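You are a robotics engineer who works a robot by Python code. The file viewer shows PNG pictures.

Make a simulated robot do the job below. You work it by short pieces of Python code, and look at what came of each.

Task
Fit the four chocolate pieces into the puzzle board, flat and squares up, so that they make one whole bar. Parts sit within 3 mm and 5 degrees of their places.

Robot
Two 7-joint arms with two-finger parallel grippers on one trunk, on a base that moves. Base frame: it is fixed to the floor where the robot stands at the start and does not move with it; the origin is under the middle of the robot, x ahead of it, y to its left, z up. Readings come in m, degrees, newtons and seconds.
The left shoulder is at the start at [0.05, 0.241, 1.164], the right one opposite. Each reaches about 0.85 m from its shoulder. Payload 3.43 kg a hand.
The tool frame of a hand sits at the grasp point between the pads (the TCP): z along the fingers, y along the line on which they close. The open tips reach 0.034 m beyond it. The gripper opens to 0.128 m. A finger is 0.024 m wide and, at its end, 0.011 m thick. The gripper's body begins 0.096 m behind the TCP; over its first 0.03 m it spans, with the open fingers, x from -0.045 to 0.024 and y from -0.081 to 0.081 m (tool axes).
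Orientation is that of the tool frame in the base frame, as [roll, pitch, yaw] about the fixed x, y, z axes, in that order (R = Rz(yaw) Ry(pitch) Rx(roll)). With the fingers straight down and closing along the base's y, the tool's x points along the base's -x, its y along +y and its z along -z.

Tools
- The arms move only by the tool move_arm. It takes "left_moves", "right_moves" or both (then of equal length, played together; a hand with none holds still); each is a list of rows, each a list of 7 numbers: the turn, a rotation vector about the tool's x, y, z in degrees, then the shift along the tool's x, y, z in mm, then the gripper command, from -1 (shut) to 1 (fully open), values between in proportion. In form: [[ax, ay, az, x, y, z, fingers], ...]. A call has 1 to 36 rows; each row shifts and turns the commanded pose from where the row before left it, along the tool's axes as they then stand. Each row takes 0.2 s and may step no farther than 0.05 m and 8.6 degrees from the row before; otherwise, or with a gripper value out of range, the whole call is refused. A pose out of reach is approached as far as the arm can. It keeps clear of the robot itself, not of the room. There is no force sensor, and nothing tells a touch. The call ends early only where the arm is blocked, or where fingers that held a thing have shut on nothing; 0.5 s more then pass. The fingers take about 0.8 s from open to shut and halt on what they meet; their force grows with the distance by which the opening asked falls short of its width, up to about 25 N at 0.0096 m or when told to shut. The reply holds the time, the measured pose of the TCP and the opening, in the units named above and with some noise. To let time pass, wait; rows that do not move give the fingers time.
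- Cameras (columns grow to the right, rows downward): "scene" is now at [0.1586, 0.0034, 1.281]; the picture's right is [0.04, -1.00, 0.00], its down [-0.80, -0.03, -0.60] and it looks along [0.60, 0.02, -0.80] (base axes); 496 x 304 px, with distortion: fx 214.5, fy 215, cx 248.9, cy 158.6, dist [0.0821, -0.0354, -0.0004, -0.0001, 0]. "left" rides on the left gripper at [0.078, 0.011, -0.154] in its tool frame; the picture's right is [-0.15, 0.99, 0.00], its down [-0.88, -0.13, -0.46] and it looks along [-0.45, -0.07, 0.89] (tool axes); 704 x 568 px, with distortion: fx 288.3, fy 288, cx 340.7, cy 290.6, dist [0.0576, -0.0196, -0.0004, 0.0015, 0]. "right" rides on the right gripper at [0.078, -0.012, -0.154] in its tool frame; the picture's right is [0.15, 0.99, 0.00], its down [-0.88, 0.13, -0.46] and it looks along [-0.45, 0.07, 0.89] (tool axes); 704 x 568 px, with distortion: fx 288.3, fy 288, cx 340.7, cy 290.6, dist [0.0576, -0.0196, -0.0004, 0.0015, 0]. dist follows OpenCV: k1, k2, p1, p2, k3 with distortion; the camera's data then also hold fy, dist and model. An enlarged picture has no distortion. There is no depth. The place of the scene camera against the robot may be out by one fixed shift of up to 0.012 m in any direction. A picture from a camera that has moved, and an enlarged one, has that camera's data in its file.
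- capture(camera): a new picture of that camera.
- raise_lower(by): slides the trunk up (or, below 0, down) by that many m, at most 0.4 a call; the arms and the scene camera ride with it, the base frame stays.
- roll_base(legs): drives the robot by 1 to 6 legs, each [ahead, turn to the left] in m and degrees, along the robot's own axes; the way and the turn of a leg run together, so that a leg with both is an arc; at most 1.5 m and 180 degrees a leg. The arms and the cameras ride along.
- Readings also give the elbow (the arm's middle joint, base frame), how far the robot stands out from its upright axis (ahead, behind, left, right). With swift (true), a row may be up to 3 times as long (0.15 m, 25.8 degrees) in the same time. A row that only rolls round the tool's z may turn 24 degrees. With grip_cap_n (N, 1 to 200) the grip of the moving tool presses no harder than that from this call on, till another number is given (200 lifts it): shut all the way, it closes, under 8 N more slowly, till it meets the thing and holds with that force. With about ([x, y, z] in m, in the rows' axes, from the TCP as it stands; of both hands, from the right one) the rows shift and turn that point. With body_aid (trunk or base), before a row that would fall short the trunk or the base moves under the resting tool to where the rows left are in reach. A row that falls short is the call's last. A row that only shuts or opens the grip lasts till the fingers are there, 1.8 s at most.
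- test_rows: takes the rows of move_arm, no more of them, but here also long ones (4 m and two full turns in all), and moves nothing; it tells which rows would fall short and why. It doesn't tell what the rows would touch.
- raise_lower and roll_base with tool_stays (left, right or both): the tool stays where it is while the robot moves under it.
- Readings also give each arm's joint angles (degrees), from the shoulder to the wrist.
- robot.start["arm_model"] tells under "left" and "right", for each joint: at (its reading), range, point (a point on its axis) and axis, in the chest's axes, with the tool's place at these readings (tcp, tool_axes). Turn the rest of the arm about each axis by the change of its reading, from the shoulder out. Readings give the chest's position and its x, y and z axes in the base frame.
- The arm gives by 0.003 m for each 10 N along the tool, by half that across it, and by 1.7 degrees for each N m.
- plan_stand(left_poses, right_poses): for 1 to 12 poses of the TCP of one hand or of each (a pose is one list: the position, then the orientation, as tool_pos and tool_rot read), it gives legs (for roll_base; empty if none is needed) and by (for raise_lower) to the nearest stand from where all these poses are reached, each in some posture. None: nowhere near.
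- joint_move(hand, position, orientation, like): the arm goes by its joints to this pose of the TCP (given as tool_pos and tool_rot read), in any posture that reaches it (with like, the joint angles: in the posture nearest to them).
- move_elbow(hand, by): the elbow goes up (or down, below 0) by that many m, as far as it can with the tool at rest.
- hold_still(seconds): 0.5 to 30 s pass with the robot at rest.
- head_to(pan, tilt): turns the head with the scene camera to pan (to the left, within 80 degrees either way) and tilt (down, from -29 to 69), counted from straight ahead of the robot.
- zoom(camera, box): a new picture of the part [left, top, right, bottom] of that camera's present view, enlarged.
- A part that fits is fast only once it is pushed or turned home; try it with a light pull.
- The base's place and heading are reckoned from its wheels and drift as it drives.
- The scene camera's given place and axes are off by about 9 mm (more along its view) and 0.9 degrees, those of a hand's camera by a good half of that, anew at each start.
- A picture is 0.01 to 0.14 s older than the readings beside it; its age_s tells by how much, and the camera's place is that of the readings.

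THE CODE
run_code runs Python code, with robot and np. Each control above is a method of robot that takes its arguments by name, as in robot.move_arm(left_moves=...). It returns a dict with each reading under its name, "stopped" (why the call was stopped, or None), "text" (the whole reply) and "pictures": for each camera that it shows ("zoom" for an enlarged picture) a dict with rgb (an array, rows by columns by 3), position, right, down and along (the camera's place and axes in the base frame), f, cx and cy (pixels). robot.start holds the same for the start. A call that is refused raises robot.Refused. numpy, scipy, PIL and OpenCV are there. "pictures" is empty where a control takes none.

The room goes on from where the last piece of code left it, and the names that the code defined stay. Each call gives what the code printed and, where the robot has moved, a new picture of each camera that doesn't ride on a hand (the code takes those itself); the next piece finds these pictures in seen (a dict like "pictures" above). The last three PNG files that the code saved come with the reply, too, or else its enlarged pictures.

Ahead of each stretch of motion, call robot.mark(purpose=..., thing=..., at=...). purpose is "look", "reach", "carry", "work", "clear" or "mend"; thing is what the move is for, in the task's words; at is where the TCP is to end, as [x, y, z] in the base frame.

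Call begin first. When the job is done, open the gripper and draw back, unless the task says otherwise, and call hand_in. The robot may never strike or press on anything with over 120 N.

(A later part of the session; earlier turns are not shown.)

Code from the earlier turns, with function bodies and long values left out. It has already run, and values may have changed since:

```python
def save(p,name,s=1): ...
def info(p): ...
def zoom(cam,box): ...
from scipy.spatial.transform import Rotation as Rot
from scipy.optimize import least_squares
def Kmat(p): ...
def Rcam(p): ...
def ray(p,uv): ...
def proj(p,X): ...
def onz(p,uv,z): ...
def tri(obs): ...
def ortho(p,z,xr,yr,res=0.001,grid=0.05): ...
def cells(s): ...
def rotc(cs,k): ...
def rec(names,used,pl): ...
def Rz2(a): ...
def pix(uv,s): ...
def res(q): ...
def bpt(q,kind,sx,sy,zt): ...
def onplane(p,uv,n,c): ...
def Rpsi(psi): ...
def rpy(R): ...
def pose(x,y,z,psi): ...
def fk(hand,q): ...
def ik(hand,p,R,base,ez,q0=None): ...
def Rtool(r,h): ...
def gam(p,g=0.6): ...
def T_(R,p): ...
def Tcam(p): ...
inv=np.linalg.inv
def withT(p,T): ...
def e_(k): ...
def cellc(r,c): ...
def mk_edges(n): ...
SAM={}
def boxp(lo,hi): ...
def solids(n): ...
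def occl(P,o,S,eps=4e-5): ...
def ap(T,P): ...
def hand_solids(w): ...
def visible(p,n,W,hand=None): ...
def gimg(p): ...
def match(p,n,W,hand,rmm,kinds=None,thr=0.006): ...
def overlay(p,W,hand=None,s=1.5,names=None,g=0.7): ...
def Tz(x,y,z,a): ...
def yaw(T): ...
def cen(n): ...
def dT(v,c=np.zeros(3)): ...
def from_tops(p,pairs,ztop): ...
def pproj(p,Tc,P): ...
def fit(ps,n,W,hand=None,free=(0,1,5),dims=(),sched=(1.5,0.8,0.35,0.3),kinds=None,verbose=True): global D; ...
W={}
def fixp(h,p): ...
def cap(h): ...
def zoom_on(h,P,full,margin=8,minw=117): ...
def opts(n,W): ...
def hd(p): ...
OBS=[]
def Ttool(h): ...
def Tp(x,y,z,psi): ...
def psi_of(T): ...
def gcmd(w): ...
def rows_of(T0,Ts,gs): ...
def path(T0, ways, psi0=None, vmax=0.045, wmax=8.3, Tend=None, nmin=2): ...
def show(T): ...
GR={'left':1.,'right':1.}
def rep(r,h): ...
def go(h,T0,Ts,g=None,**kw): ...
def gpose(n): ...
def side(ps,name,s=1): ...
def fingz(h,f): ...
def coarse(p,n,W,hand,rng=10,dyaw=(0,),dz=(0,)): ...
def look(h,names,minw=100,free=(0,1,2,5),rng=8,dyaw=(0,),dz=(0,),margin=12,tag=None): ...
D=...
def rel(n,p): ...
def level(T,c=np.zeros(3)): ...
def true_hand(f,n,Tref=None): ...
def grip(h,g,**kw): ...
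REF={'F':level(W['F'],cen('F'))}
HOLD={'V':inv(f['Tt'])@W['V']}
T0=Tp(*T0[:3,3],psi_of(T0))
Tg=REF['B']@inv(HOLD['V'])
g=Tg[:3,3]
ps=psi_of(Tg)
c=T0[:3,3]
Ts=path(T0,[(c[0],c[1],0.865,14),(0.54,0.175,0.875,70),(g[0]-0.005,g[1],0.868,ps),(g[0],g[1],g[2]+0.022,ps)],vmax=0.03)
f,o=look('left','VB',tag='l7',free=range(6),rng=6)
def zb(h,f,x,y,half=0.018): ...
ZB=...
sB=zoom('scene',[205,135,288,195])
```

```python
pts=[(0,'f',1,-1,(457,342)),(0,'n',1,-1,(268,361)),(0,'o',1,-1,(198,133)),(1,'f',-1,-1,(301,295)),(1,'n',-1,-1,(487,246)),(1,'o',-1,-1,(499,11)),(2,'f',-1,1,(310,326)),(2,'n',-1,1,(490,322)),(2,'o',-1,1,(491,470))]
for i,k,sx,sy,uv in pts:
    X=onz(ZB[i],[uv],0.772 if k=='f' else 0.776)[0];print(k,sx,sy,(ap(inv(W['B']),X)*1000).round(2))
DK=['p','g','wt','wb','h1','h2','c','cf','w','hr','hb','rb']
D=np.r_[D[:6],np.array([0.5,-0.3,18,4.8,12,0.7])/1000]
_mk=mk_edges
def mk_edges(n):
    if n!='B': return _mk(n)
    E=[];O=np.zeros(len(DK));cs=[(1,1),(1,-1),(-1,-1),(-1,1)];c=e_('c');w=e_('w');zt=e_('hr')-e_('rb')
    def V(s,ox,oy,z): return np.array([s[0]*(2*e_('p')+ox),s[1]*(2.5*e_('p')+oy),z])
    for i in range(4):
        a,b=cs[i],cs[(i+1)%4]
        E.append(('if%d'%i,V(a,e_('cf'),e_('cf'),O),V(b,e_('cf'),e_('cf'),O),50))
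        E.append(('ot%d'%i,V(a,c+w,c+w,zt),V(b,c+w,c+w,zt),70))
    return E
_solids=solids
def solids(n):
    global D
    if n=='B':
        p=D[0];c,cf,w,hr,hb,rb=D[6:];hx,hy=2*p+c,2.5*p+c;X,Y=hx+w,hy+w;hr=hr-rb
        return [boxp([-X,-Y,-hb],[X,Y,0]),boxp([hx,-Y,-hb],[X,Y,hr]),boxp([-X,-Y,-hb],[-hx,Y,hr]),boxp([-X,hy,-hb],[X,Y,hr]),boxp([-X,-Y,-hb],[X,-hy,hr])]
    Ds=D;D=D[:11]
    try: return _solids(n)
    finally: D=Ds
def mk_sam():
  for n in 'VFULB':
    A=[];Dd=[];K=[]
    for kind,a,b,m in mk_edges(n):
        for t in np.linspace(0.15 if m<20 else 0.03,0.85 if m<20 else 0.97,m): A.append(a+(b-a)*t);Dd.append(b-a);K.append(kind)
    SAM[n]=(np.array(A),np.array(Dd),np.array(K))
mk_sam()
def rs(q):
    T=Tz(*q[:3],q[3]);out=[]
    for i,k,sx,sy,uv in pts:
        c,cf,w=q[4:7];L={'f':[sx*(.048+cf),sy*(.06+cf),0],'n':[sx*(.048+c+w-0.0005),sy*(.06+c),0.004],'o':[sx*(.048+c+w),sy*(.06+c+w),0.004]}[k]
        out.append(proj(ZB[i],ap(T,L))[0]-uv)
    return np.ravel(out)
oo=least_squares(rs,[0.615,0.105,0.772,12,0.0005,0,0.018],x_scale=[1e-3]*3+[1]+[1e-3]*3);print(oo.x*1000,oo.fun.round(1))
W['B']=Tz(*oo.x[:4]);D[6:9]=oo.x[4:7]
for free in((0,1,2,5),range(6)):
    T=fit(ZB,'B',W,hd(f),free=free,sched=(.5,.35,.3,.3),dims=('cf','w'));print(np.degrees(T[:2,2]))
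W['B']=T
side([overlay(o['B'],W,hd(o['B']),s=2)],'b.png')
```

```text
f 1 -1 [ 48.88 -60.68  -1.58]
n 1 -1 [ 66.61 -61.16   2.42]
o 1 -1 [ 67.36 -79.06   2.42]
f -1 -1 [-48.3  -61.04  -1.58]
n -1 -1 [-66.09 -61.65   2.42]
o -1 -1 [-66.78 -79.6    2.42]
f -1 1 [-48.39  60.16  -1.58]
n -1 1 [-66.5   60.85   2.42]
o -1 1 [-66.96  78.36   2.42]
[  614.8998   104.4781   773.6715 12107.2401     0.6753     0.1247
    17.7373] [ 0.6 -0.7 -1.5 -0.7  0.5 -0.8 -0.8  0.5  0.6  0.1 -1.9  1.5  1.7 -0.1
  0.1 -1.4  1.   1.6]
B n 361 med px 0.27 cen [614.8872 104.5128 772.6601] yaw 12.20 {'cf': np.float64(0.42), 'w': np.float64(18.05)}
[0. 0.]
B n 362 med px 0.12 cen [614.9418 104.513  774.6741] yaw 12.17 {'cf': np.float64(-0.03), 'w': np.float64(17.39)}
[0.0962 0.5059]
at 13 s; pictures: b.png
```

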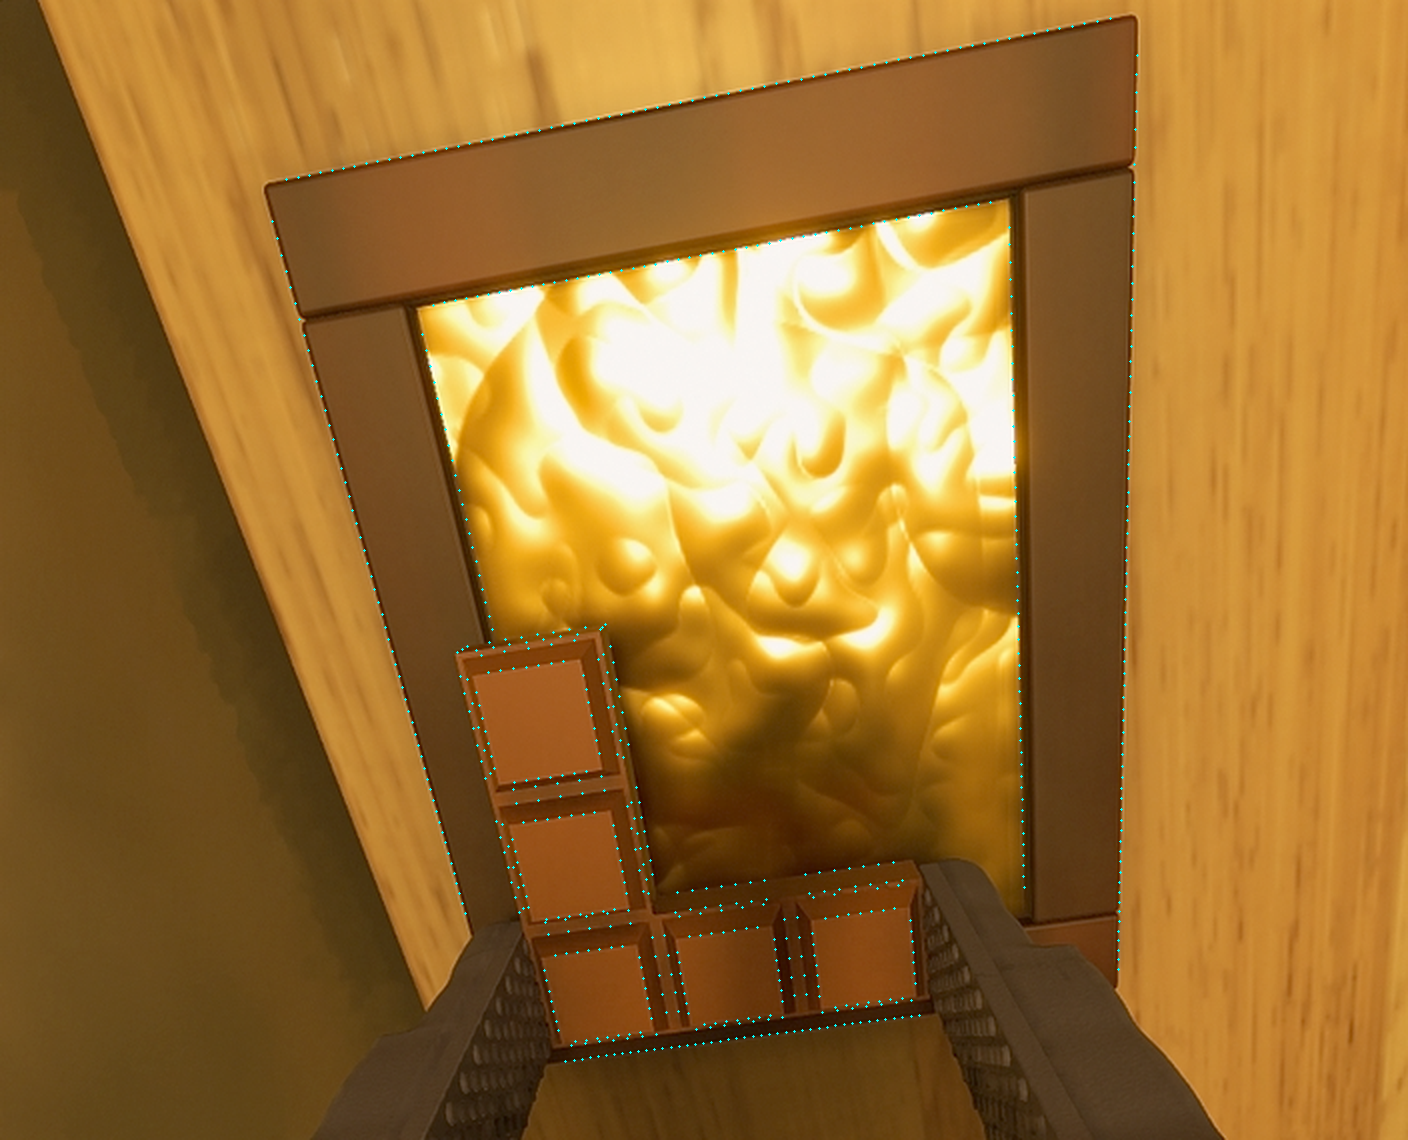

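```python
D[6:]=np.array([1.0,0.5,18,4.8,12,0.7])/1000
W['B']=level(W['B']);W['B'][2,3]=0.772
T=fit(ZB,'B',W,hd(f),free=range(6),sched=(.5,.35,.3,.3),dims=('cf','hr'));print(np.degrees(T[:2,2]));W['B']=T
def inb(n,Wd=None):
    Wd=Wd or W;T=inv(Wd['B'])@Wd[n];e=ap(T,cen(n))-cen(n)
    print(n,'in board: d',(e*1000).round(2),'yaw %.2f'%yaw(T),'tilt',np.degrees(T[:2,2]).round(2));return T
inb('V')
def place_step(h,n,f,dx,dy,dz,dyaw=0,via=None,vmax=0.01,tilt=False):
    T0,_=true_hand(f,'B',REF['B']);HOLD[n]=inv(f['Tt'])@W[n]
    cur=T0@HOLD[n];tgt=REF['B']@dT(np.array([dx/1000,dy/1000,dz/1000,0,0,np.radians(dyaw)]),cen(n))
    if not tilt:
        R=Rot.from_euler('z',yaw(tgt)-yaw(cur),degrees=True).as_matrix()@cur[:3,:3];tgt=T_(R,ap(tgt,cen(n))-R@cen(n))
    Tg=tgt@inv(HOLD[n]);d=Tg[:3,3]-T0[:3,3];print('move',(d*1000).round(2),'turn',np.degrees(Rot.from_matrix(Tg[:3,:3]@T0[:3,:3].T).as_rotvec()).round(2))
    Tc=Tp(*T0[:3,3],psi_of(T0));Te=T_(Tg[:3,:3]@T0[:3,:3].T@Tc[:3,:3],Tg[:3,3]);p1=psi_of(Tc)+(psi_of(Te)-psi_of(Tc)+180)%360-180
    ways=[(*(Te[:3,3]+REF['B'][:3,:3]@np.array(v)/1000),p1) for v in (via or [])]+[(*Te[:3,3],p1)]
    return go(h,Tc,path(Tc,ways,vmax=vmax,Tend=Te))
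def lookB(h,f=None,rng=4,spots=((0.055,-0.064),(-0.052,-0.064),(-0.052,0.06),(0.052,0.06),(0.052,0),(-0.052,0),(0,-0.064),(0,0.068)),dims=()):
    f=f or cap(h);p=zoom_on(h,opts('B',W),f,margin=10);W['B']=coarse(p,'B',W,hd(p),rng)
    W['B']=fit([p],'B',W,hd(p),free=(0,1,2,5),sched=(1,0.8,0.5),kinds=('ot',),verbose=False)
    zs=[]
    for x,y in spots:
        u=proj(f,ap(W['B'],[x,y,0.004]))[0]
        if 10<u[0]<694 and 5<u[1]<380: zs.append(zb(h,f,x,y,0.02))
    W['B']=fit(zs,'B',W,hd(f),free=range(6),sched=(.5,.35,.3,.3),dims=dims);print('    tilt',np.degrees(W['B'][:2,2]).round(2))
    return p,zs
r=place_step('left','V',f,0,0,8,via=[(0,0,6)])
W['V']=Ttool('left')@HOLD['V']
f,o=look('left','V',tag='l8',free=range(6),rng=2);pb,zs=lookB('left',f);inb('V')
side([overlay(pb,W,hd(pb),s=2)],'b.png')
```

```text
B n 362 med px 0.17 cen [614.9578 104.7107 771.2412] yaw 12.13 {'cf': np.float64(0.79), 'hr': np.float64(5.61)}
[0.2146 0.2784]
V in board: d [ 0.29  1.82 22.83] yaw -0.16 tilt [-0.55 -0.11]
move [  0.07  -1.88 -14.83] turn [0.   0.   0.16]
t 13.6 stopped None w 0.0708 q [81.1, 16.6, -96.7, 72.3, -95.4, 78.6, -28.8] elbow [0.4113, 0.3601, 1.1135] chest [0.1072, 0.0074, 1.1629]
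 cmd  [616.34 154.4  817.82] psi 102.32 zaxis(deg) [-0.  0.]
 meas [616.44 155.18 816.65] psi 102.31 zaxis(deg) [ 0.05 -0.1 ] [0.6199, 0.1543, 0.8166]
V n 323 med px 0.12 cen [628.8998 142.996  778.3215] yaw 12.19 {}
    tilt [-0.21  0.04]
B n 280 med px 0.10 cen [614.8356 107.2397 772.3469] yaw 12.23 {}
    tilt [0.3  0.04]
V in board: d [-0.31 -1.63  6.07] yaw -0.04 tilt [-0.5   0.11]
at 14 s; pictures: scene, b.png
```

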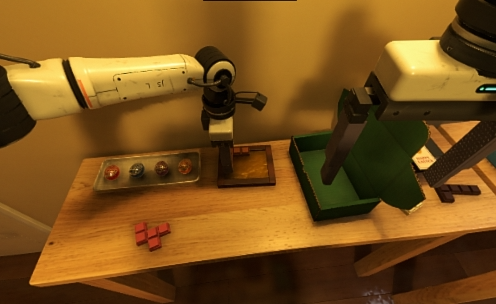

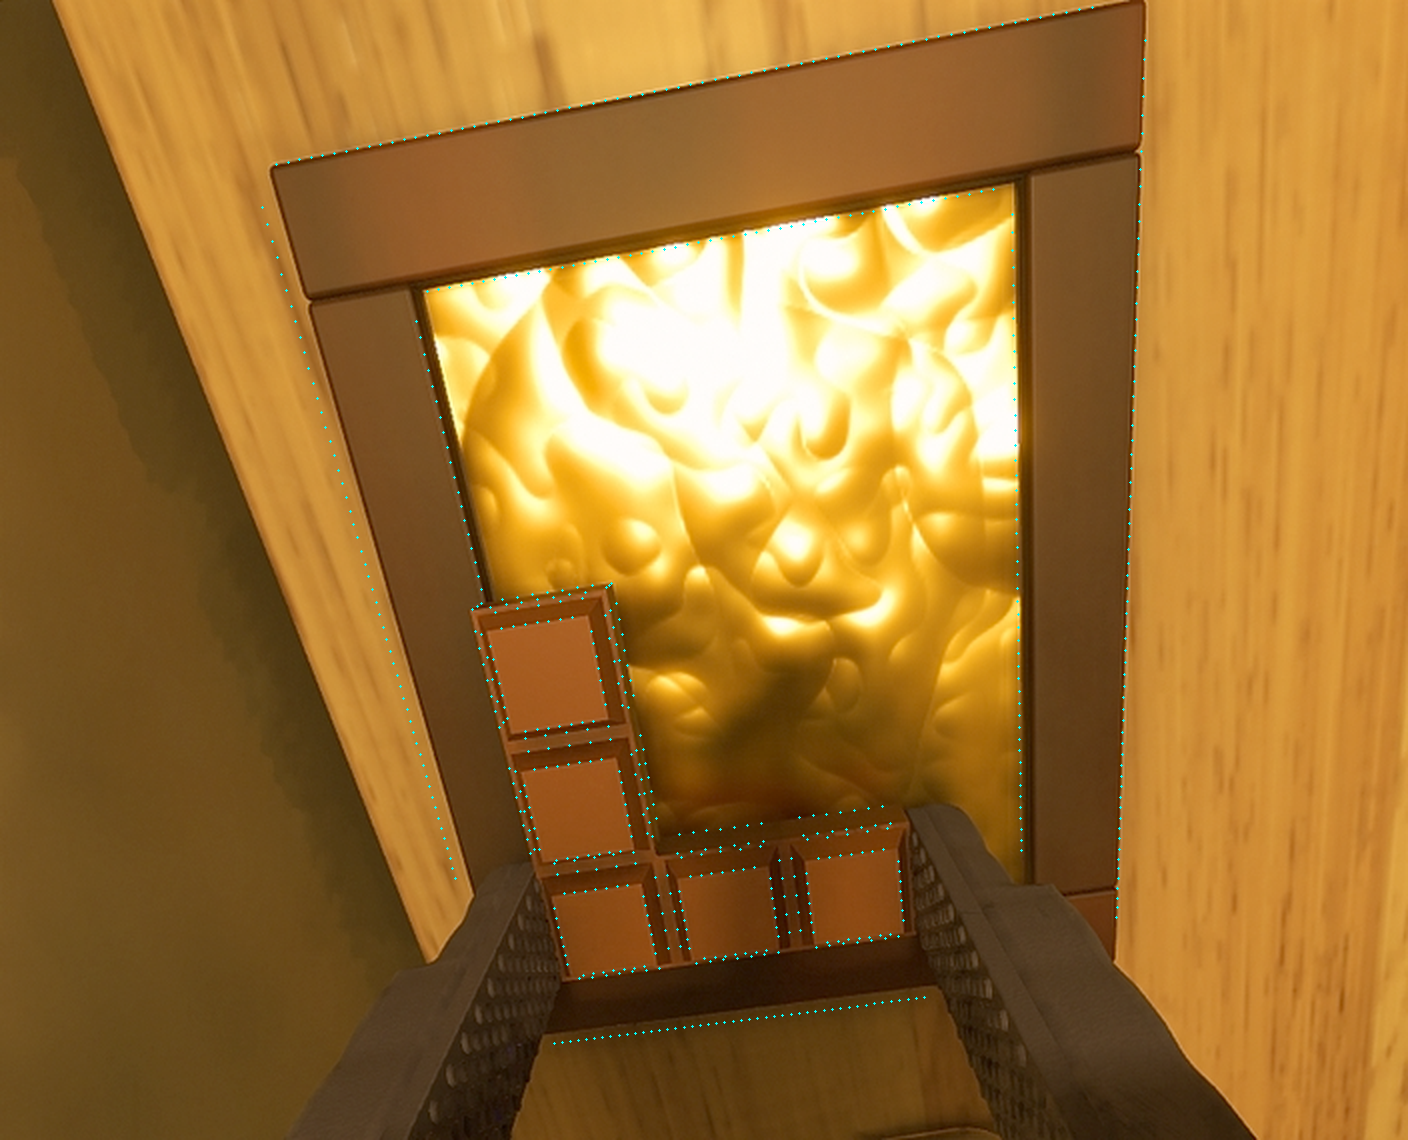

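```python
def resid(ps,n,W,hand,r=0.4):
    out={}
    for p in ps:
        i,u,nn=match(p,n,W,hand,r);P=ap(W[n],SAM[n][0][i]@D)
        if not len(i):continue
        e=((pproj(p,Tcam(p),P)-u)*nn).sum(1)*np.linalg.norm(P-p['position'],axis=1)/p['f']*1000
        for k,v in zip(SAM[n][2][i],e): out.setdefault(str(k),[]).append(v)
    print('   ',{k:(len(v),round(float(np.median(v)),2),round(float(np.median(np.abs(v))),2)) for k,v in sorted(out.items())})
def lookB(h,f=None,rng=4,spots=((0.055,-0.064),(-0.052,-0.064),(-0.052,0.06),(0.052,0.06),(0.052,0),(-0.052,0),(0,-0.064),(0,0.068)),dims=()):
    f=f or cap(h);W['B']=REF['B'].copy();p=zoom_on(h,opts('B',W),f,margin=10);W['B']=coarse(p,'B',W,hd(p),rng,dz=(-3,-1.5,0,1.5,3))
    W['B']=fit([p],'B',W,hd(p),free=(0,1,2,5),sched=(2.5,2,1.5,1,0.8,0.5),kinds=('ot',),verbose=False)
    zs=[]
    for x,y in spots:
        u=proj(f,ap(W['B'],[x,y,0.004]))[0]
        if 10<u[0]<694 and 5<u[1]<380: zs.append(zb(h,f,x,y,0.02))
    W['B']=fit(zs,'B',W,hd(f),free=range(6),sched=(.5,.35,.3,.3),dims=dims);print('    tilt',np.degrees(W['B'][:2,2]).round(2));resid(zs,'B',W,hd(f))
    return p,zs
pb,zs=lookB('left',f,dims=('cf','hr'));inb('V')
side([overlay(pb,W,hd(pb),s=2)],'b.png')
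side([overlay(p,W,hd(pb),s=1,g=0.5) for p in (zs[4],zs[-1])],'a.png')
sB=zoom('scene',[205,135,288,195]);save({'rgb':gam(sB,0.6)},'c.png',3)
```

```text
B n 402 med px 0.24 cen [613.7414 105.988  768.5839] yaw 12.24 {'cf': np.float64(0.84), 'hr': np.float64(5.82)}
    tilt [ 0.25 -0.15]
    {'if0': (14, -0.03, 0.03), 'if1': (75, -0.0, 0.02), 'if2': (45, 0.0, 0.03), 'ot0': (46, -0.16, 0.16), 'ot1': (92, -0.0, 0.02), 'ot2': (64, -0.05, 0.05), 'ot3': (65, 0.02, 0.02)}
V in board: d [ 1.02 -0.61  9.71] yaw -0.05 tilt [-0.41  0.28]
at 14 s; pictures: b.png, a.png, c.png
```

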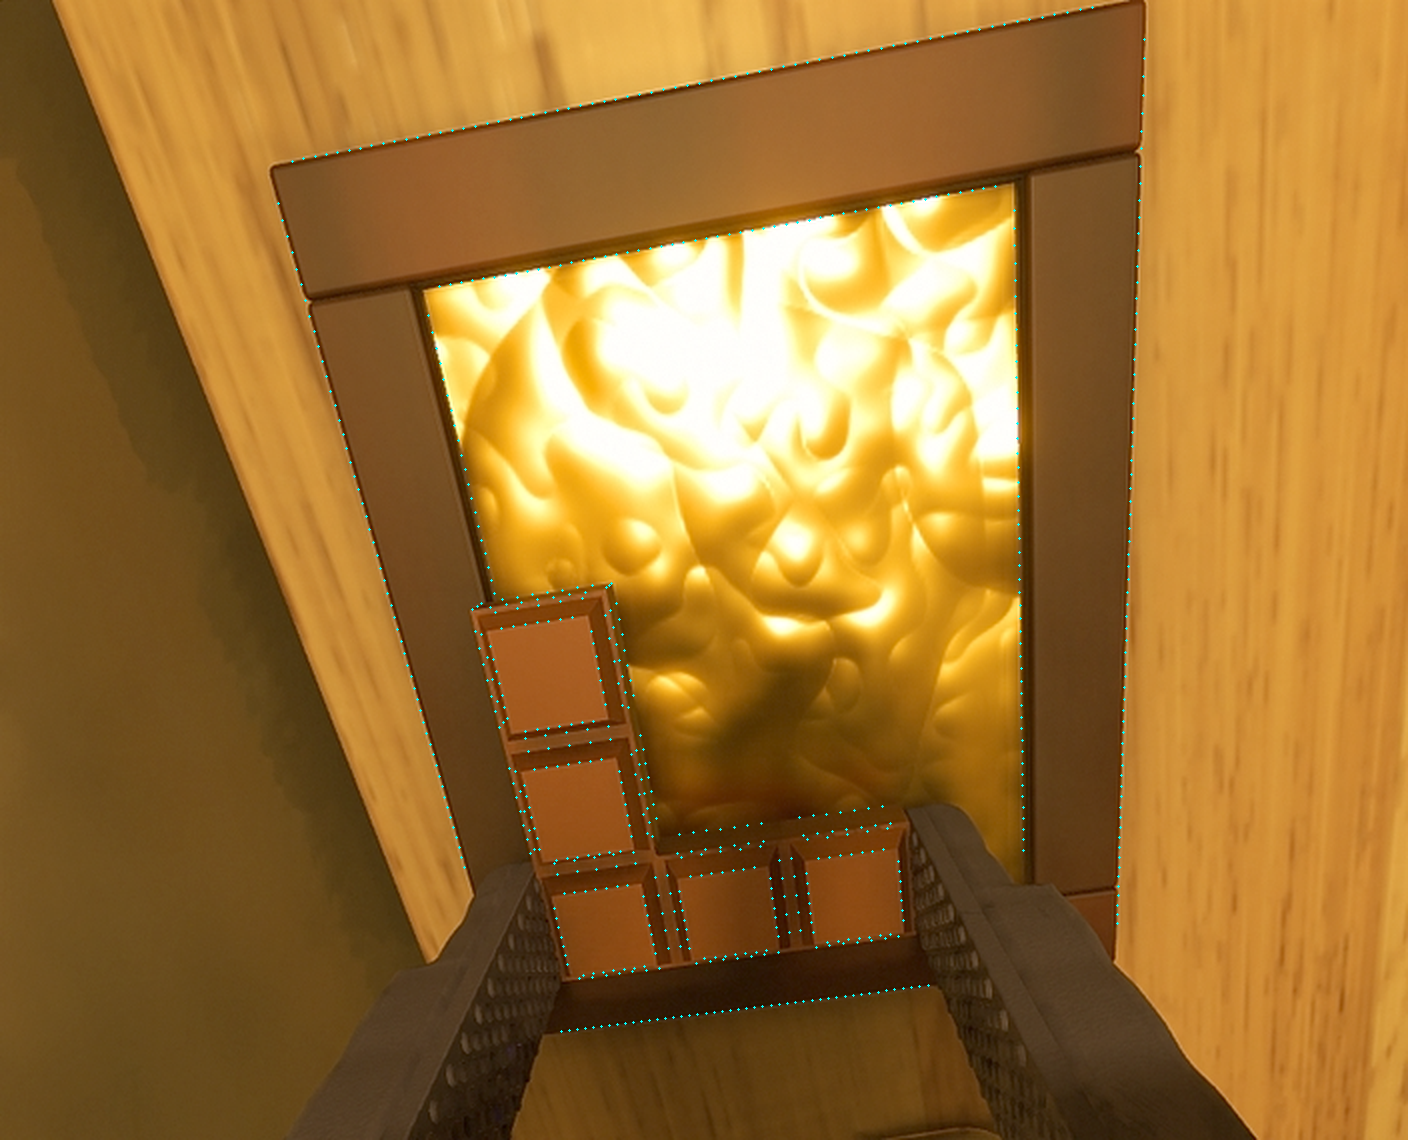

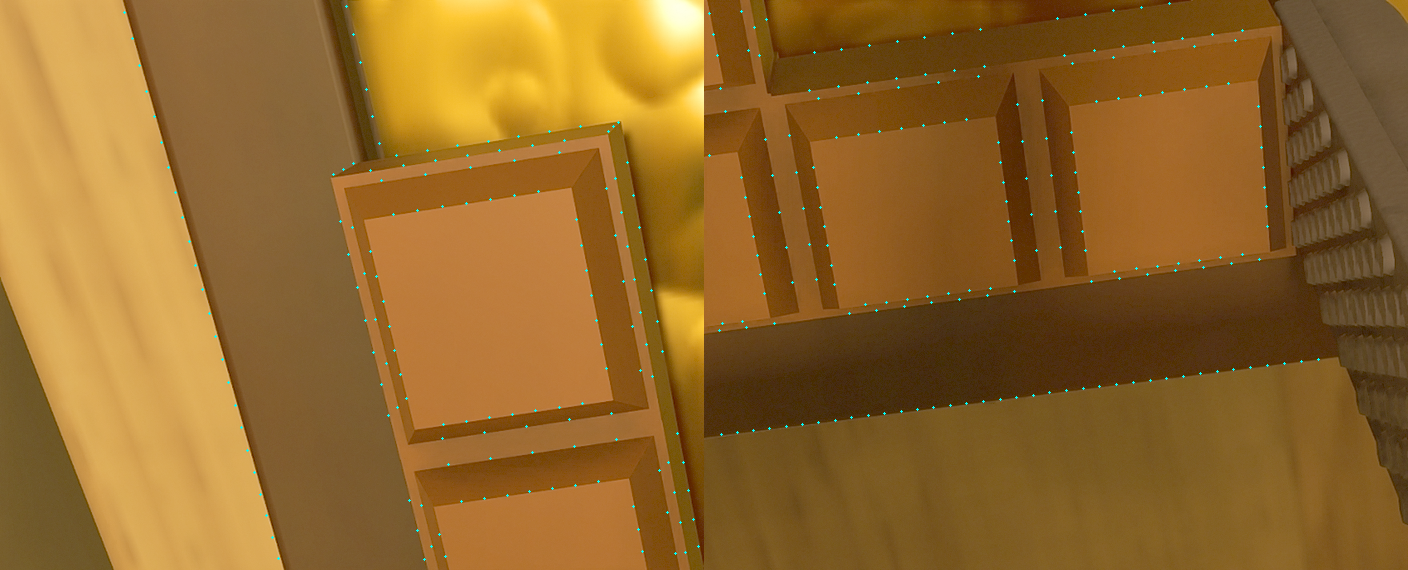

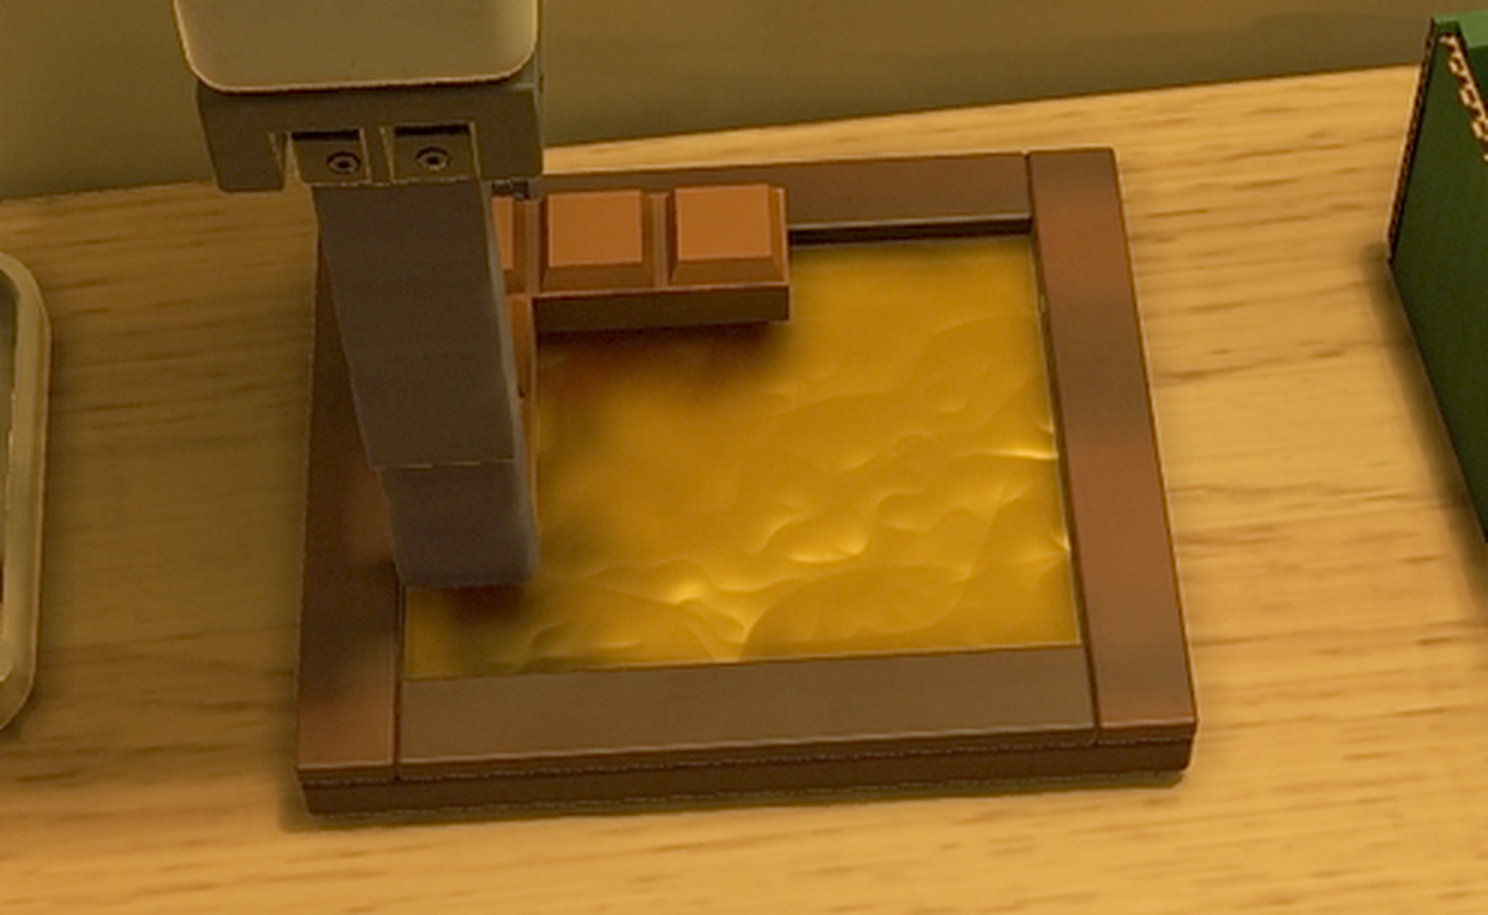

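```python
def moved(ps,Td):
    out=[]
    for p in ps:
        q=withT(p,Td@Tcam(p))
        if 'Tt' in p:q['Tt']=Td@p['Tt']
        out.append(q)
    return out
def scene_on(W,hand,box=(205,135,288,195),p=None):
    p=p or zoom('scene',box);W2={'B':W['B']}
    W2['B']=coarse(p,'B',W2,hand,16,dyaw=(-1,0,1),dz=(-6,0,6));W2['B']=fit([p],'B',W2,hand,free=(0,1,2,5),sched=(2.5,2,1.5,1,0.8),kinds=('ot1','ot0','ot3','if'),verbose=False)
    return moved([p],W['B']@inv(W2['B']))[0]
def jfit(groups,W,hand,names,dims=(),sched=(1,.6,.4,.35,.35),free=range(6),skip=()):
    # groups: lists of pictures sharing one camera pose; board stays fixed
    global D
    W=dict(W);di=[DK.index(k) for k in dims];free=list(free);nf=len(free);ng=len(groups);cB=W['B'][:3,3]
    for r in sched:
        M=[]
        for gi,g in enumerate(groups):
            for p in g:
                for n in list(names)+['B']:
                    i,u,nn=match(p,n,W,hd(p) or hand,r,('top','ot','if','sv') if r>0.5 else None)
                    k=np.array([(gi,x) not in skip for x in SAM[n][2][i]],bool)
                    M.append((gi,p,Tcam(p),n,SAM[n][0][i[k]],u[k],nn[k]))
        def un(q):
            C=[dT(q[6*i:6*i+6],cB) for i in range(ng)];W2=dict(W)
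            for j,n in enumerate(names): v=np.zeros(6);v[free]=q[6*ng+nf*j:6*ng+nf*j+nf];W2[n]=W[n]@dT(v,cen(n))
            d=D.copy();d[di]+=q[6*ng+nf*len(names):];return C,W2,d
        def f(q):
            C,W2,d=un(q);return np.concatenate([((pproj(p,C[gi]@Tc,ap(W2[n],A@d))-u)*nn).sum(1) for gi,p,Tc,n,A,u,nn in M]+[q[6*ng+nf*len(names):]*300])
        o=least_squares(f,np.zeros(6*ng+nf*len(names)+len(di)),loss='soft_l1' if r>0.35 else 'cauchy',f_scale=0.6,x_scale=1e-3);C,W,D=un(o.x)
        groups=[moved(g,c) for g,c in zip(groups,C)]
    print('n',len(o.fun),'med',np.median(np.abs(o.fun)).round(2),{k:round(float(D[DK.index(k)])*1000,2) for k in dims})
    return groups,W
sp=scene_on(W,hd(f),p=sB)
Ws=dict(W);Ws['V']=coarse(sp,'V',W,hd(f),5);Ws['V']=fit([sp],'V',Ws,hd(f));inb('V',Ws)
Dk=D.copy()
G,Wj=jfit([zs+[o['V']],[sp]],W,hd(f),'V',dims=('w','cf','hr'),sched=(2,1.5,1,1,.6,.4,.4,.35,.35),skip=((1,'ot2'),));inb('V',Wj)
for g in G: resid(g,'B',Wj,hd(f));resid(g,'V',Wj,hd(f))
side([overlay(G[1][0],Wj,hd(f),s=3)],'a.png')
```

```text
V n 112 med px 0.24 cen [626.5728 143.1627 778.3223] yaw 12.66 {}
V in board: d [-1.21  0.04  9.7 ] yaw 0.42 tilt [-0.41  0.28]
n 1575 med 0.13 {'w': 16.94, 'cf': -0.06, 'hr': 5.11}
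V in board: d [ 1.05 -0.39  6.27] yaw -0.06 tilt [-0.34  0.04]
    {'if0': (18, -0.02, 0.02), 'if1': (75, 0.02, 0.02), 'if2': (43, -0.01, 0.01), 'ot0': (70, 0.03, 0.03), 'ot1': (92, -0.0, 0.01), 'ot2': (66, 0.01, 0.01), 'ot3': (98, -0.01, 0.02)}
    {'fb': (168, -0.0, 0.02), 'sb': (71, -0.0, 0.02), 'st': (157, 0.02, 0.02), 'sv': (11, 0.03, 0.05), 'top': (315, -0.0, 0.01)}
    {'if0': (20, 0.29, 0.29), 'if1': (50, 0.0, 0.0), 'if3': (10, 0.07, 0.07), 'ot0': (50, 0.0, 0.0), 'ot1': (70, 0.0, 0.0), 'ot2': (70, -0.26, 0.26), 'ot3': (57, 0.0, 0.0)}
    {'fb': (29, -0.14, 0.14), 'sb': (22, 0.0, 0.0), 'st': (29, 0.14, 0.14), 'sv': (4, 0.14, 0.14), 'top': (49, 0.0, 0.0)}
at 14 s; pictures: a.png
```

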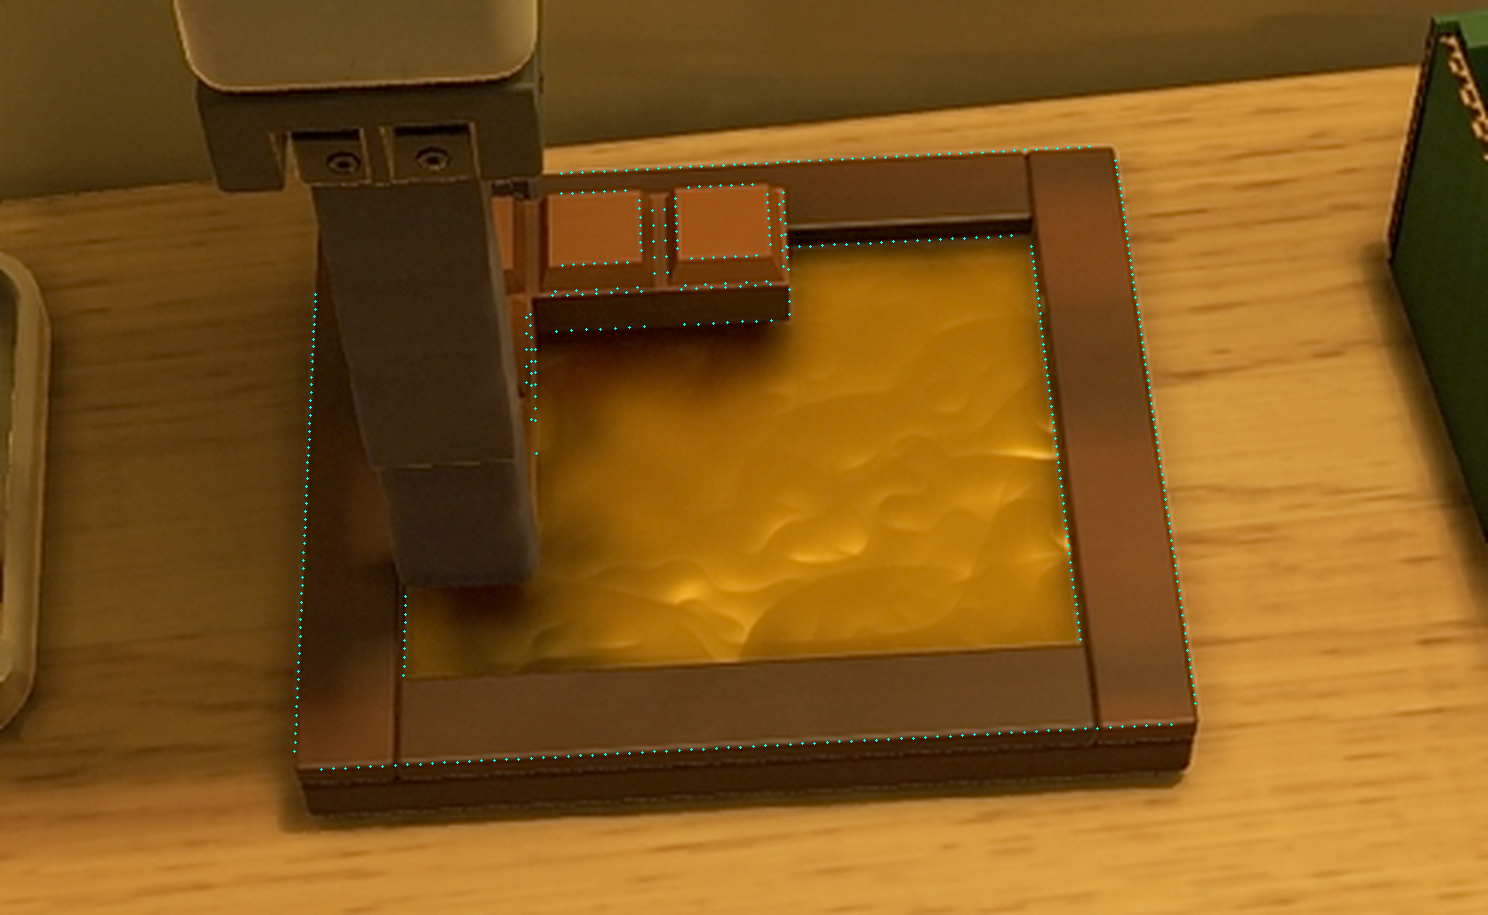

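```python
# bring the joint result back into the frame of the hand picture
Td=Tcam(zs[0])@inv(Tcam(G[0][0]));W['B']=Td@Wj['B'];W['V']=Td@Wj['V'];print(W['B'][:3,3],np.degrees(W['B'][:2,2]))
W7={'B':Tz(0.61494,0.1045,0.7748,12.17)@dT(np.array([0,0,0,-0.008,0.002,0])),'V':ZB[0]['Tt']@HOLD['V']}
W7['B']=fit(ZB,'B',W7,hd(ZB[0]),free=range(6),sched=(1,.8,.5,.5,.35,.3,.3),kinds=('ot','if'));resid(ZB,'B',W7,hd(ZB[0]));inb('V',W7)
def inframe(p,T): return withT(p,inv(T)@Tcam(p))
for i,k,sx,sy,uv in pts+[(0,'i',1,-1,(438,333)),(1,'i',-1,-1,(324,276)),(2,'i',-1,1,(333,344))]:
    print(k,sx,sy,(onz(inframe(ZB[i],W7['B']),[uv],0 if k=='f' else 0.0043)[0]*1000).round(2))
def orth(p,T,z,cx,cy,half,res,grid=0.001,g=0.55):
    q=inframe(p,T);q['rgb']=gam(p,g);return np.array(ortho(q,z,(cx-half,cx+half),(cy-half,cy+half),res,grid))
side([orth(ZB[0],W7['B'],0.0043,0.05,-0.061,0.006,2.6e-5,0.002),orth(ZB[1],W7['B'],0.0043,-0.05,-0.061,0.006,2.6e-5,0.002),orth(ZB[2],W7['B'],0.0043,-0.05,0.059,0.006,2.6e-5,0.002)],'a.png')
```

```text
[0.6138 0.1057 0.7721] [0.1582 0.1179]
B n 361 med px 0.13 cen [614.9284 104.4956 774.7315] yaw 12.18 {}
    {'if0': (14, -0.02, 0.02), 'if1': (66, 0.0, 0.02), 'if2': (44, -0.02, 0.02), 'ot0': (39, 0.01, 0.01), 'ot1': (85, -0.01, 0.01), 'ot2': (65, 0.01, 0.03), 'ot3': (48, 0.0, 0.03)}
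V in board: d [ 0.44  1.92 19.49] yaw -0.20 tilt [-0.45 -0.42]
f 1 -1 [ 47.77 -59.9    0.  ]
n 1 -1 [ 65.12 -60.43   4.3 ]
o 1 -1 [ 65.74 -78.     4.3 ]
f -1 -1 [-47.91 -59.81   0.  ]
n -1 -1 [-65.29 -60.3    4.3 ]
o -1 -1 [-65.98 -77.88   4.3 ]
f -1 1 [-47.75  59.9    0.  ]
n -1 1 [-65.55  60.46   4.3 ]
o -1 1 [-65.98  77.83   4.3 ]
i 1 -1 [ 48.39 -60.17   4.3 ]
i -1 -1 [-49.24 -60.31   4.3 ]
i -1 1 [-49.14  60.53   4.3 ]
at 14 s; pictures: a.png
```

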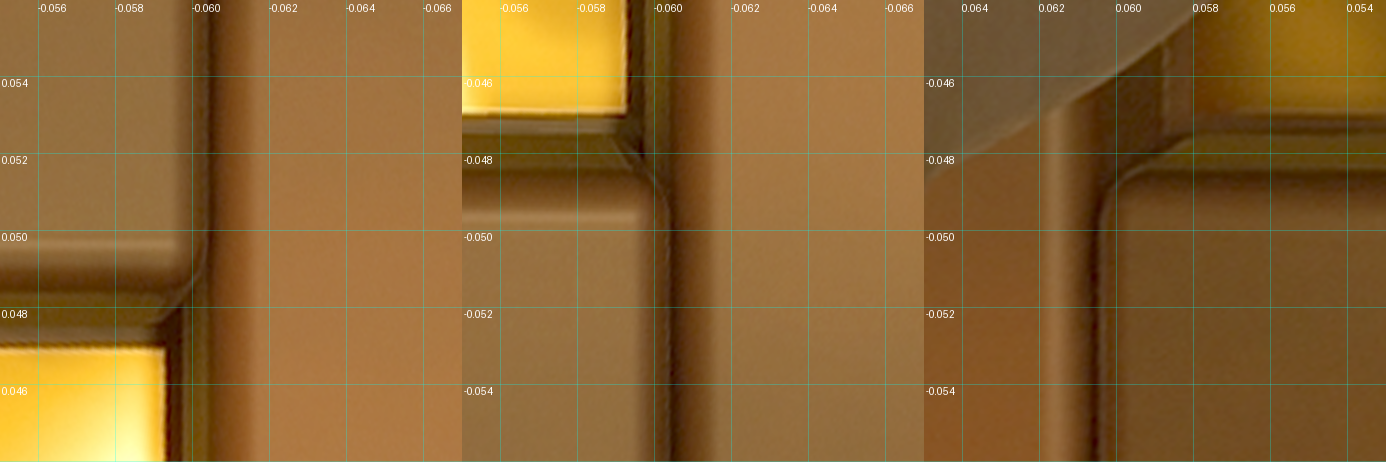

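```python
D[6]=0.0004;D[8]=0.01754
def place_rows(h,n,f,pts,dyaw=0,dtilt=None,g=None):
    # pts: successive offsets (mm) of the held piece from its place, one row each
    T0,_=true_hand(f,'B',REF['B']);HOLD[n]=inv(f['Tt'])@W[n];cur=T0@HOLD[n];Ts=[]
    R=cur[:3,:3] if dtilt is None else level(cur)[:3,:3]
    R=Rot.from_euler('z',0 if dyaw is None else yaw(REF['B'])+dyaw-yaw(cur),degrees=True).as_matrix()@R
    for v in pts: Ts.append(T_(R,ap(REF['B'],cen(n)+np.array(v)/1000)-R@cen(n))@inv(HOLD[n]))
    return go(h,T0,Ts,g)
PL={}
def survey(h,n,held=True,others='',rng=2):
    f=cap(h)
    if held: W[n]=f['Tt']@HOLD[n]
    for m,T in PL.items(): W[m]=REF['B']@T
    pb,zs=lookB(h,f)
    for m,T in PL.items(): W[m]=W['B']@T
    f,o=look(h,n+others,free=range(6),rng=rng,tag='s')
    for m in n+others:
        T=inb(m)
        if m in PL: PL[m]=T
    if held: rel(n,f)
    return f,o,pb,zs
r=place_rows('left','V',f,[(-0.3,-0.5,6.6),(-0.7,-0.6,5.8),(-0.7,-0.6,3.8),(-0.4,-0.3,2.0),(0.25,0.3,1.5)])
f,o,pb,zs=survey('left','V')
side([overlay(pb,W,hd(pb),s=2)],'b.png')
```

```text
t 14.7 stopped None w 0.0707 q [80.8, 16.5, -96.9, 72.7, -95.9, 78.2, -27.7] elbow [0.4108, 0.3598, 1.1119] chest [0.1062, 0.0076, 1.1619]
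 cmd  [616.67 154.84 811.4 ] psi 102.31 zaxis(deg) [0.21 0.01]
 meas [614.46 152.13 814.68] psi 102.71 zaxis(deg) [0.26 0.  ] [0.6155, 0.1526, 0.8133]
B n 396 med px 0.10 cen [614.1035 104.4454 774.3597] yaw 12.09 {}
    tilt [0.05 0.15]
    {'if0': (13, -0.0, 0.0), 'if1': (74, 0.02, 0.02), 'if2': (43, -0.01, 0.01), 'ot0': (46, 0.01, 0.01), 'ot1': (92, -0.01, 0.01), 'ot2': (62, 0.0, 0.01), 'ot3': (66, -0.0, 0.0)}
V n 326 med px 0.11 cen [627.1395 140.1116 776.3843] yaw 12.59 {}
    tilt [-0.43 -0.06]
V in board: d [-1.39 -1.46  2.13] yaw 0.50 tilt [-0.52 -0.1 ]
tip mid in piece frame - GP [0.03 0.06 4.38] psi 90.12 tilt [-0.18 -0.02]
at 15 s; pictures: scene, b.png
```

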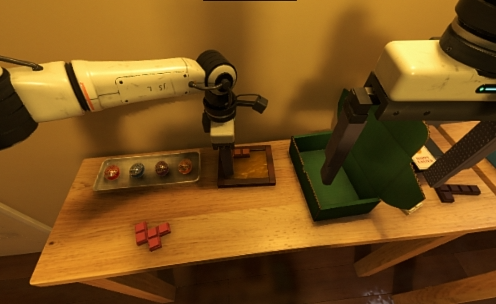

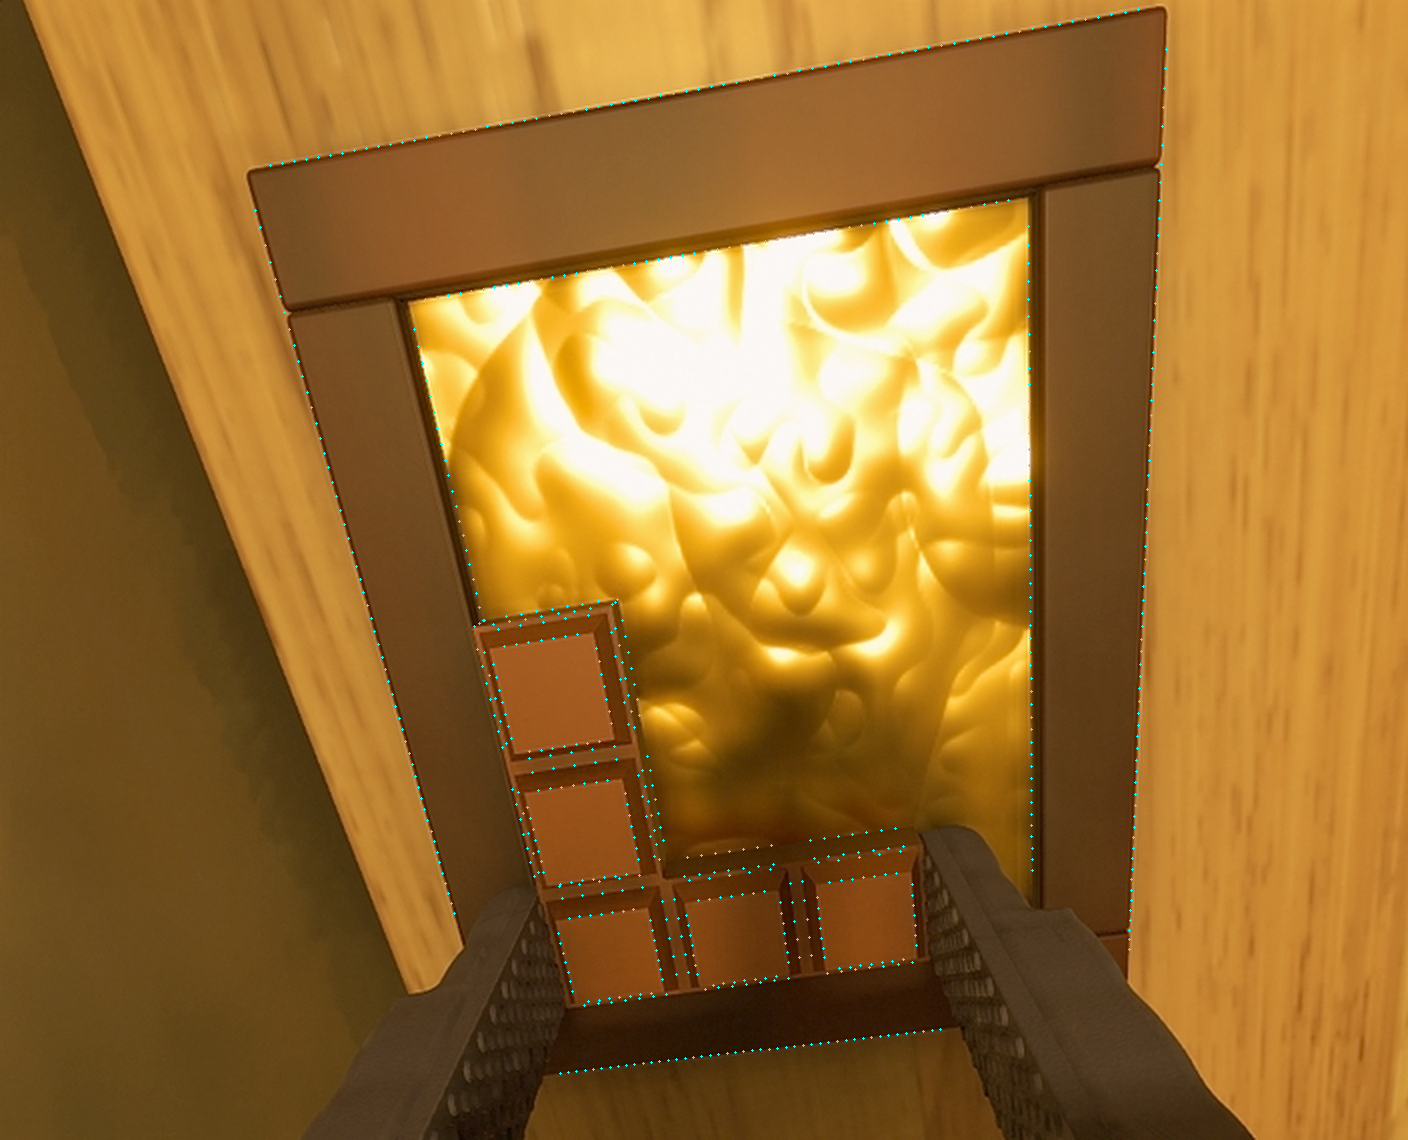

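```python
r=place_rows('left','V',f,[(0.55,0.55,1.5)])
f,o,pb,zs=survey('left','V')
```

```text
t 15.3 stopped None w 0.0708 q [80.8, 16.5, -96.9, 72.4, -96.0, 78.0, -28.9] elbow [0.4108, 0.3598, 1.1119] chest [0.1062, 0.0074, 1.1617]
 cmd  [616.79 155.07 811.32] psi 102.32 zaxis(deg) [0.31 0.15]
 meas [617.14 152.99 814.41] psi 101.93 zaxis(deg) [ 0.49 -0.11] [0.6177, 0.1534, 0.8139]
B n 393 med px 0.12 cen [614.7782 104.3196 774.2768] yaw 12.00 {}
    tilt [-0.05  0.29]
    {'if0': (13, -0.0, 0.0), 'if1': (75, 0.01, 0.02), 'if2': (45, -0.02, 0.02), 'ot0': (45, 0.01, 0.01), 'ot1': (88, -0.01, 0.01), 'ot2': (63, 0.02, 0.02), 'ot3': (64, -0.0, 0.0)}
V n 325 med px 0.12 cen [629.8081 140.7335 776.1818] yaw 11.81 {}
    tilt [-0.66  0.03]
V in board: d [ 0.67 -1.12  2.08] yaw -0.19 tilt [-0.64 -0.13]
tip mid in piece frame - GP [0.03 0.06 4.38] psi 90.12 tilt [-0.18 -0.05]
at 15 s; pictures: scene, 158_zoom.png, 159_zoom.png, 161_zoom.png
```

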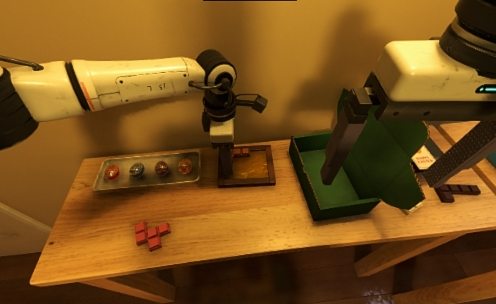

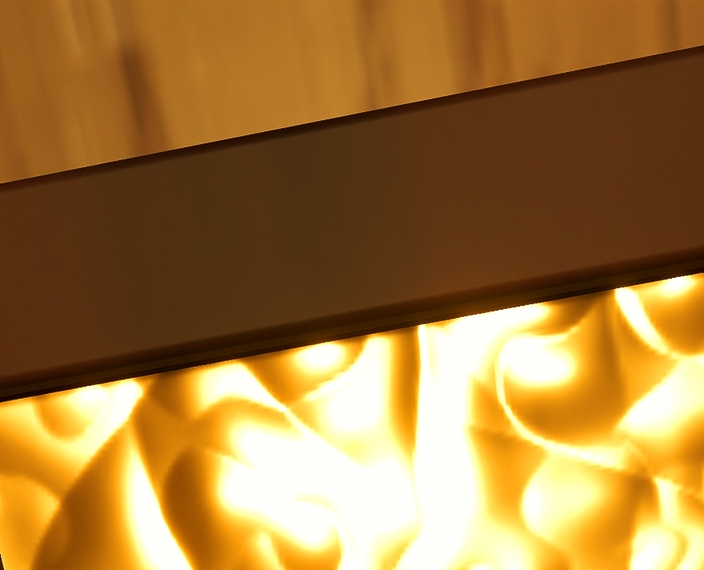

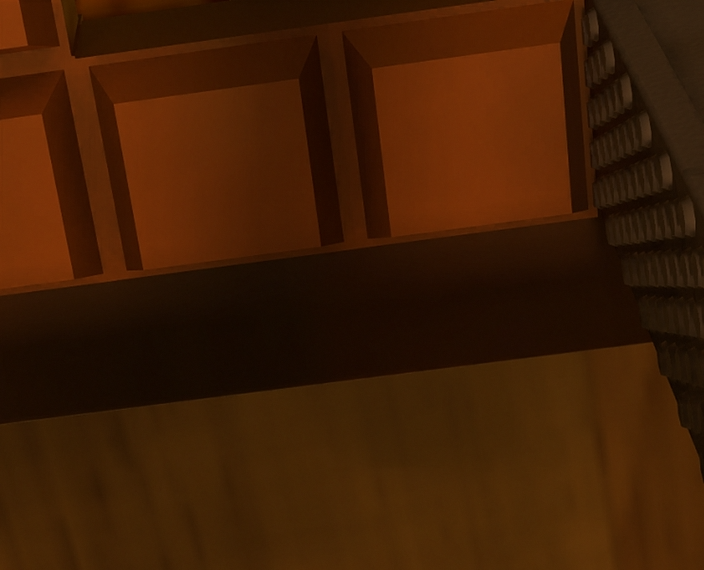

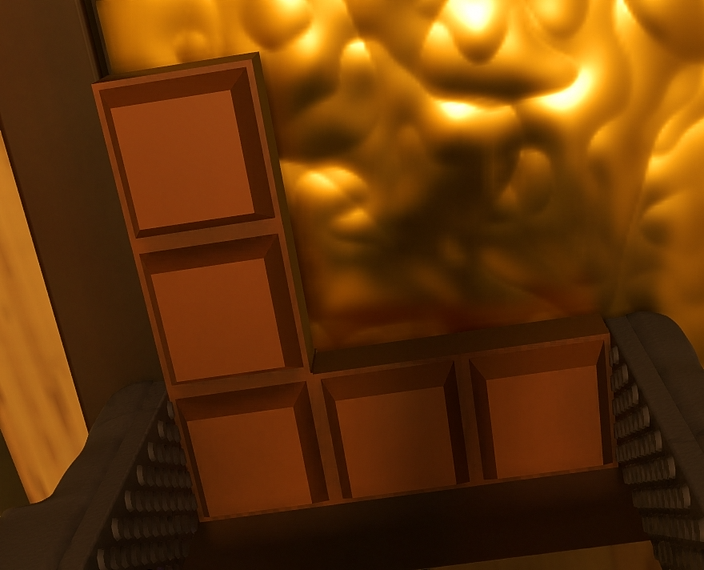

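```python
r=place_rows('left','V',f,[(0.55,0.2,1.7),(0.6,0.9,1.4)])
f,o,pb,zs=survey('left','V')
side([overlay(pb,W,hd(pb),s=1)],'b.png')
```

```text
t 15.9 stopped None w 0.0708 q [80.8, 16.8, -96.9, 72.6, -95.9, 77.8, -29.2] elbow [0.4071, 0.3641, 1.1113] chest [0.1064, 0.0072, 1.1618]
 cmd  [616.7  155.39 811.2 ] psi 102.32 zaxis(deg) [0.43 0.18]
 meas [616.14 154.53 813.32] psi 101.64 zaxis(deg) [ 0.49 -0.33] [0.6175, 0.1537, 0.8139]
B n 398 med px 0.12 cen [614.0279 105.4158 773.1627] yaw 12.17 {}
    tilt [0.14 0.21]
    {'if0': (14, -0.0, 0.01), 'if1': (75, 0.01, 0.02), 'if2': (45, 0.0, 0.02), 'ot0': (46, 0.02, 0.02), 'ot1': (89, -0.02, 0.02), 'ot2': (65, 0.02, 0.03), 'ot3': (64, -0.0, 0.0)}
V n 324 med px 0.12 cen [628.7211 142.0628 775.1213] yaw 11.53 {}
    tilt [-0.64  0.25]
V in board: d [ 0.48 -0.88  2.13] yaw -0.64 tilt [-0.75  0.2 ]
tip mid in piece frame - GP [0.05 0.05 4.39] psi 90.11 tilt [-0.16 -0.05]
at 16 s; pictures: scene, b.png
```

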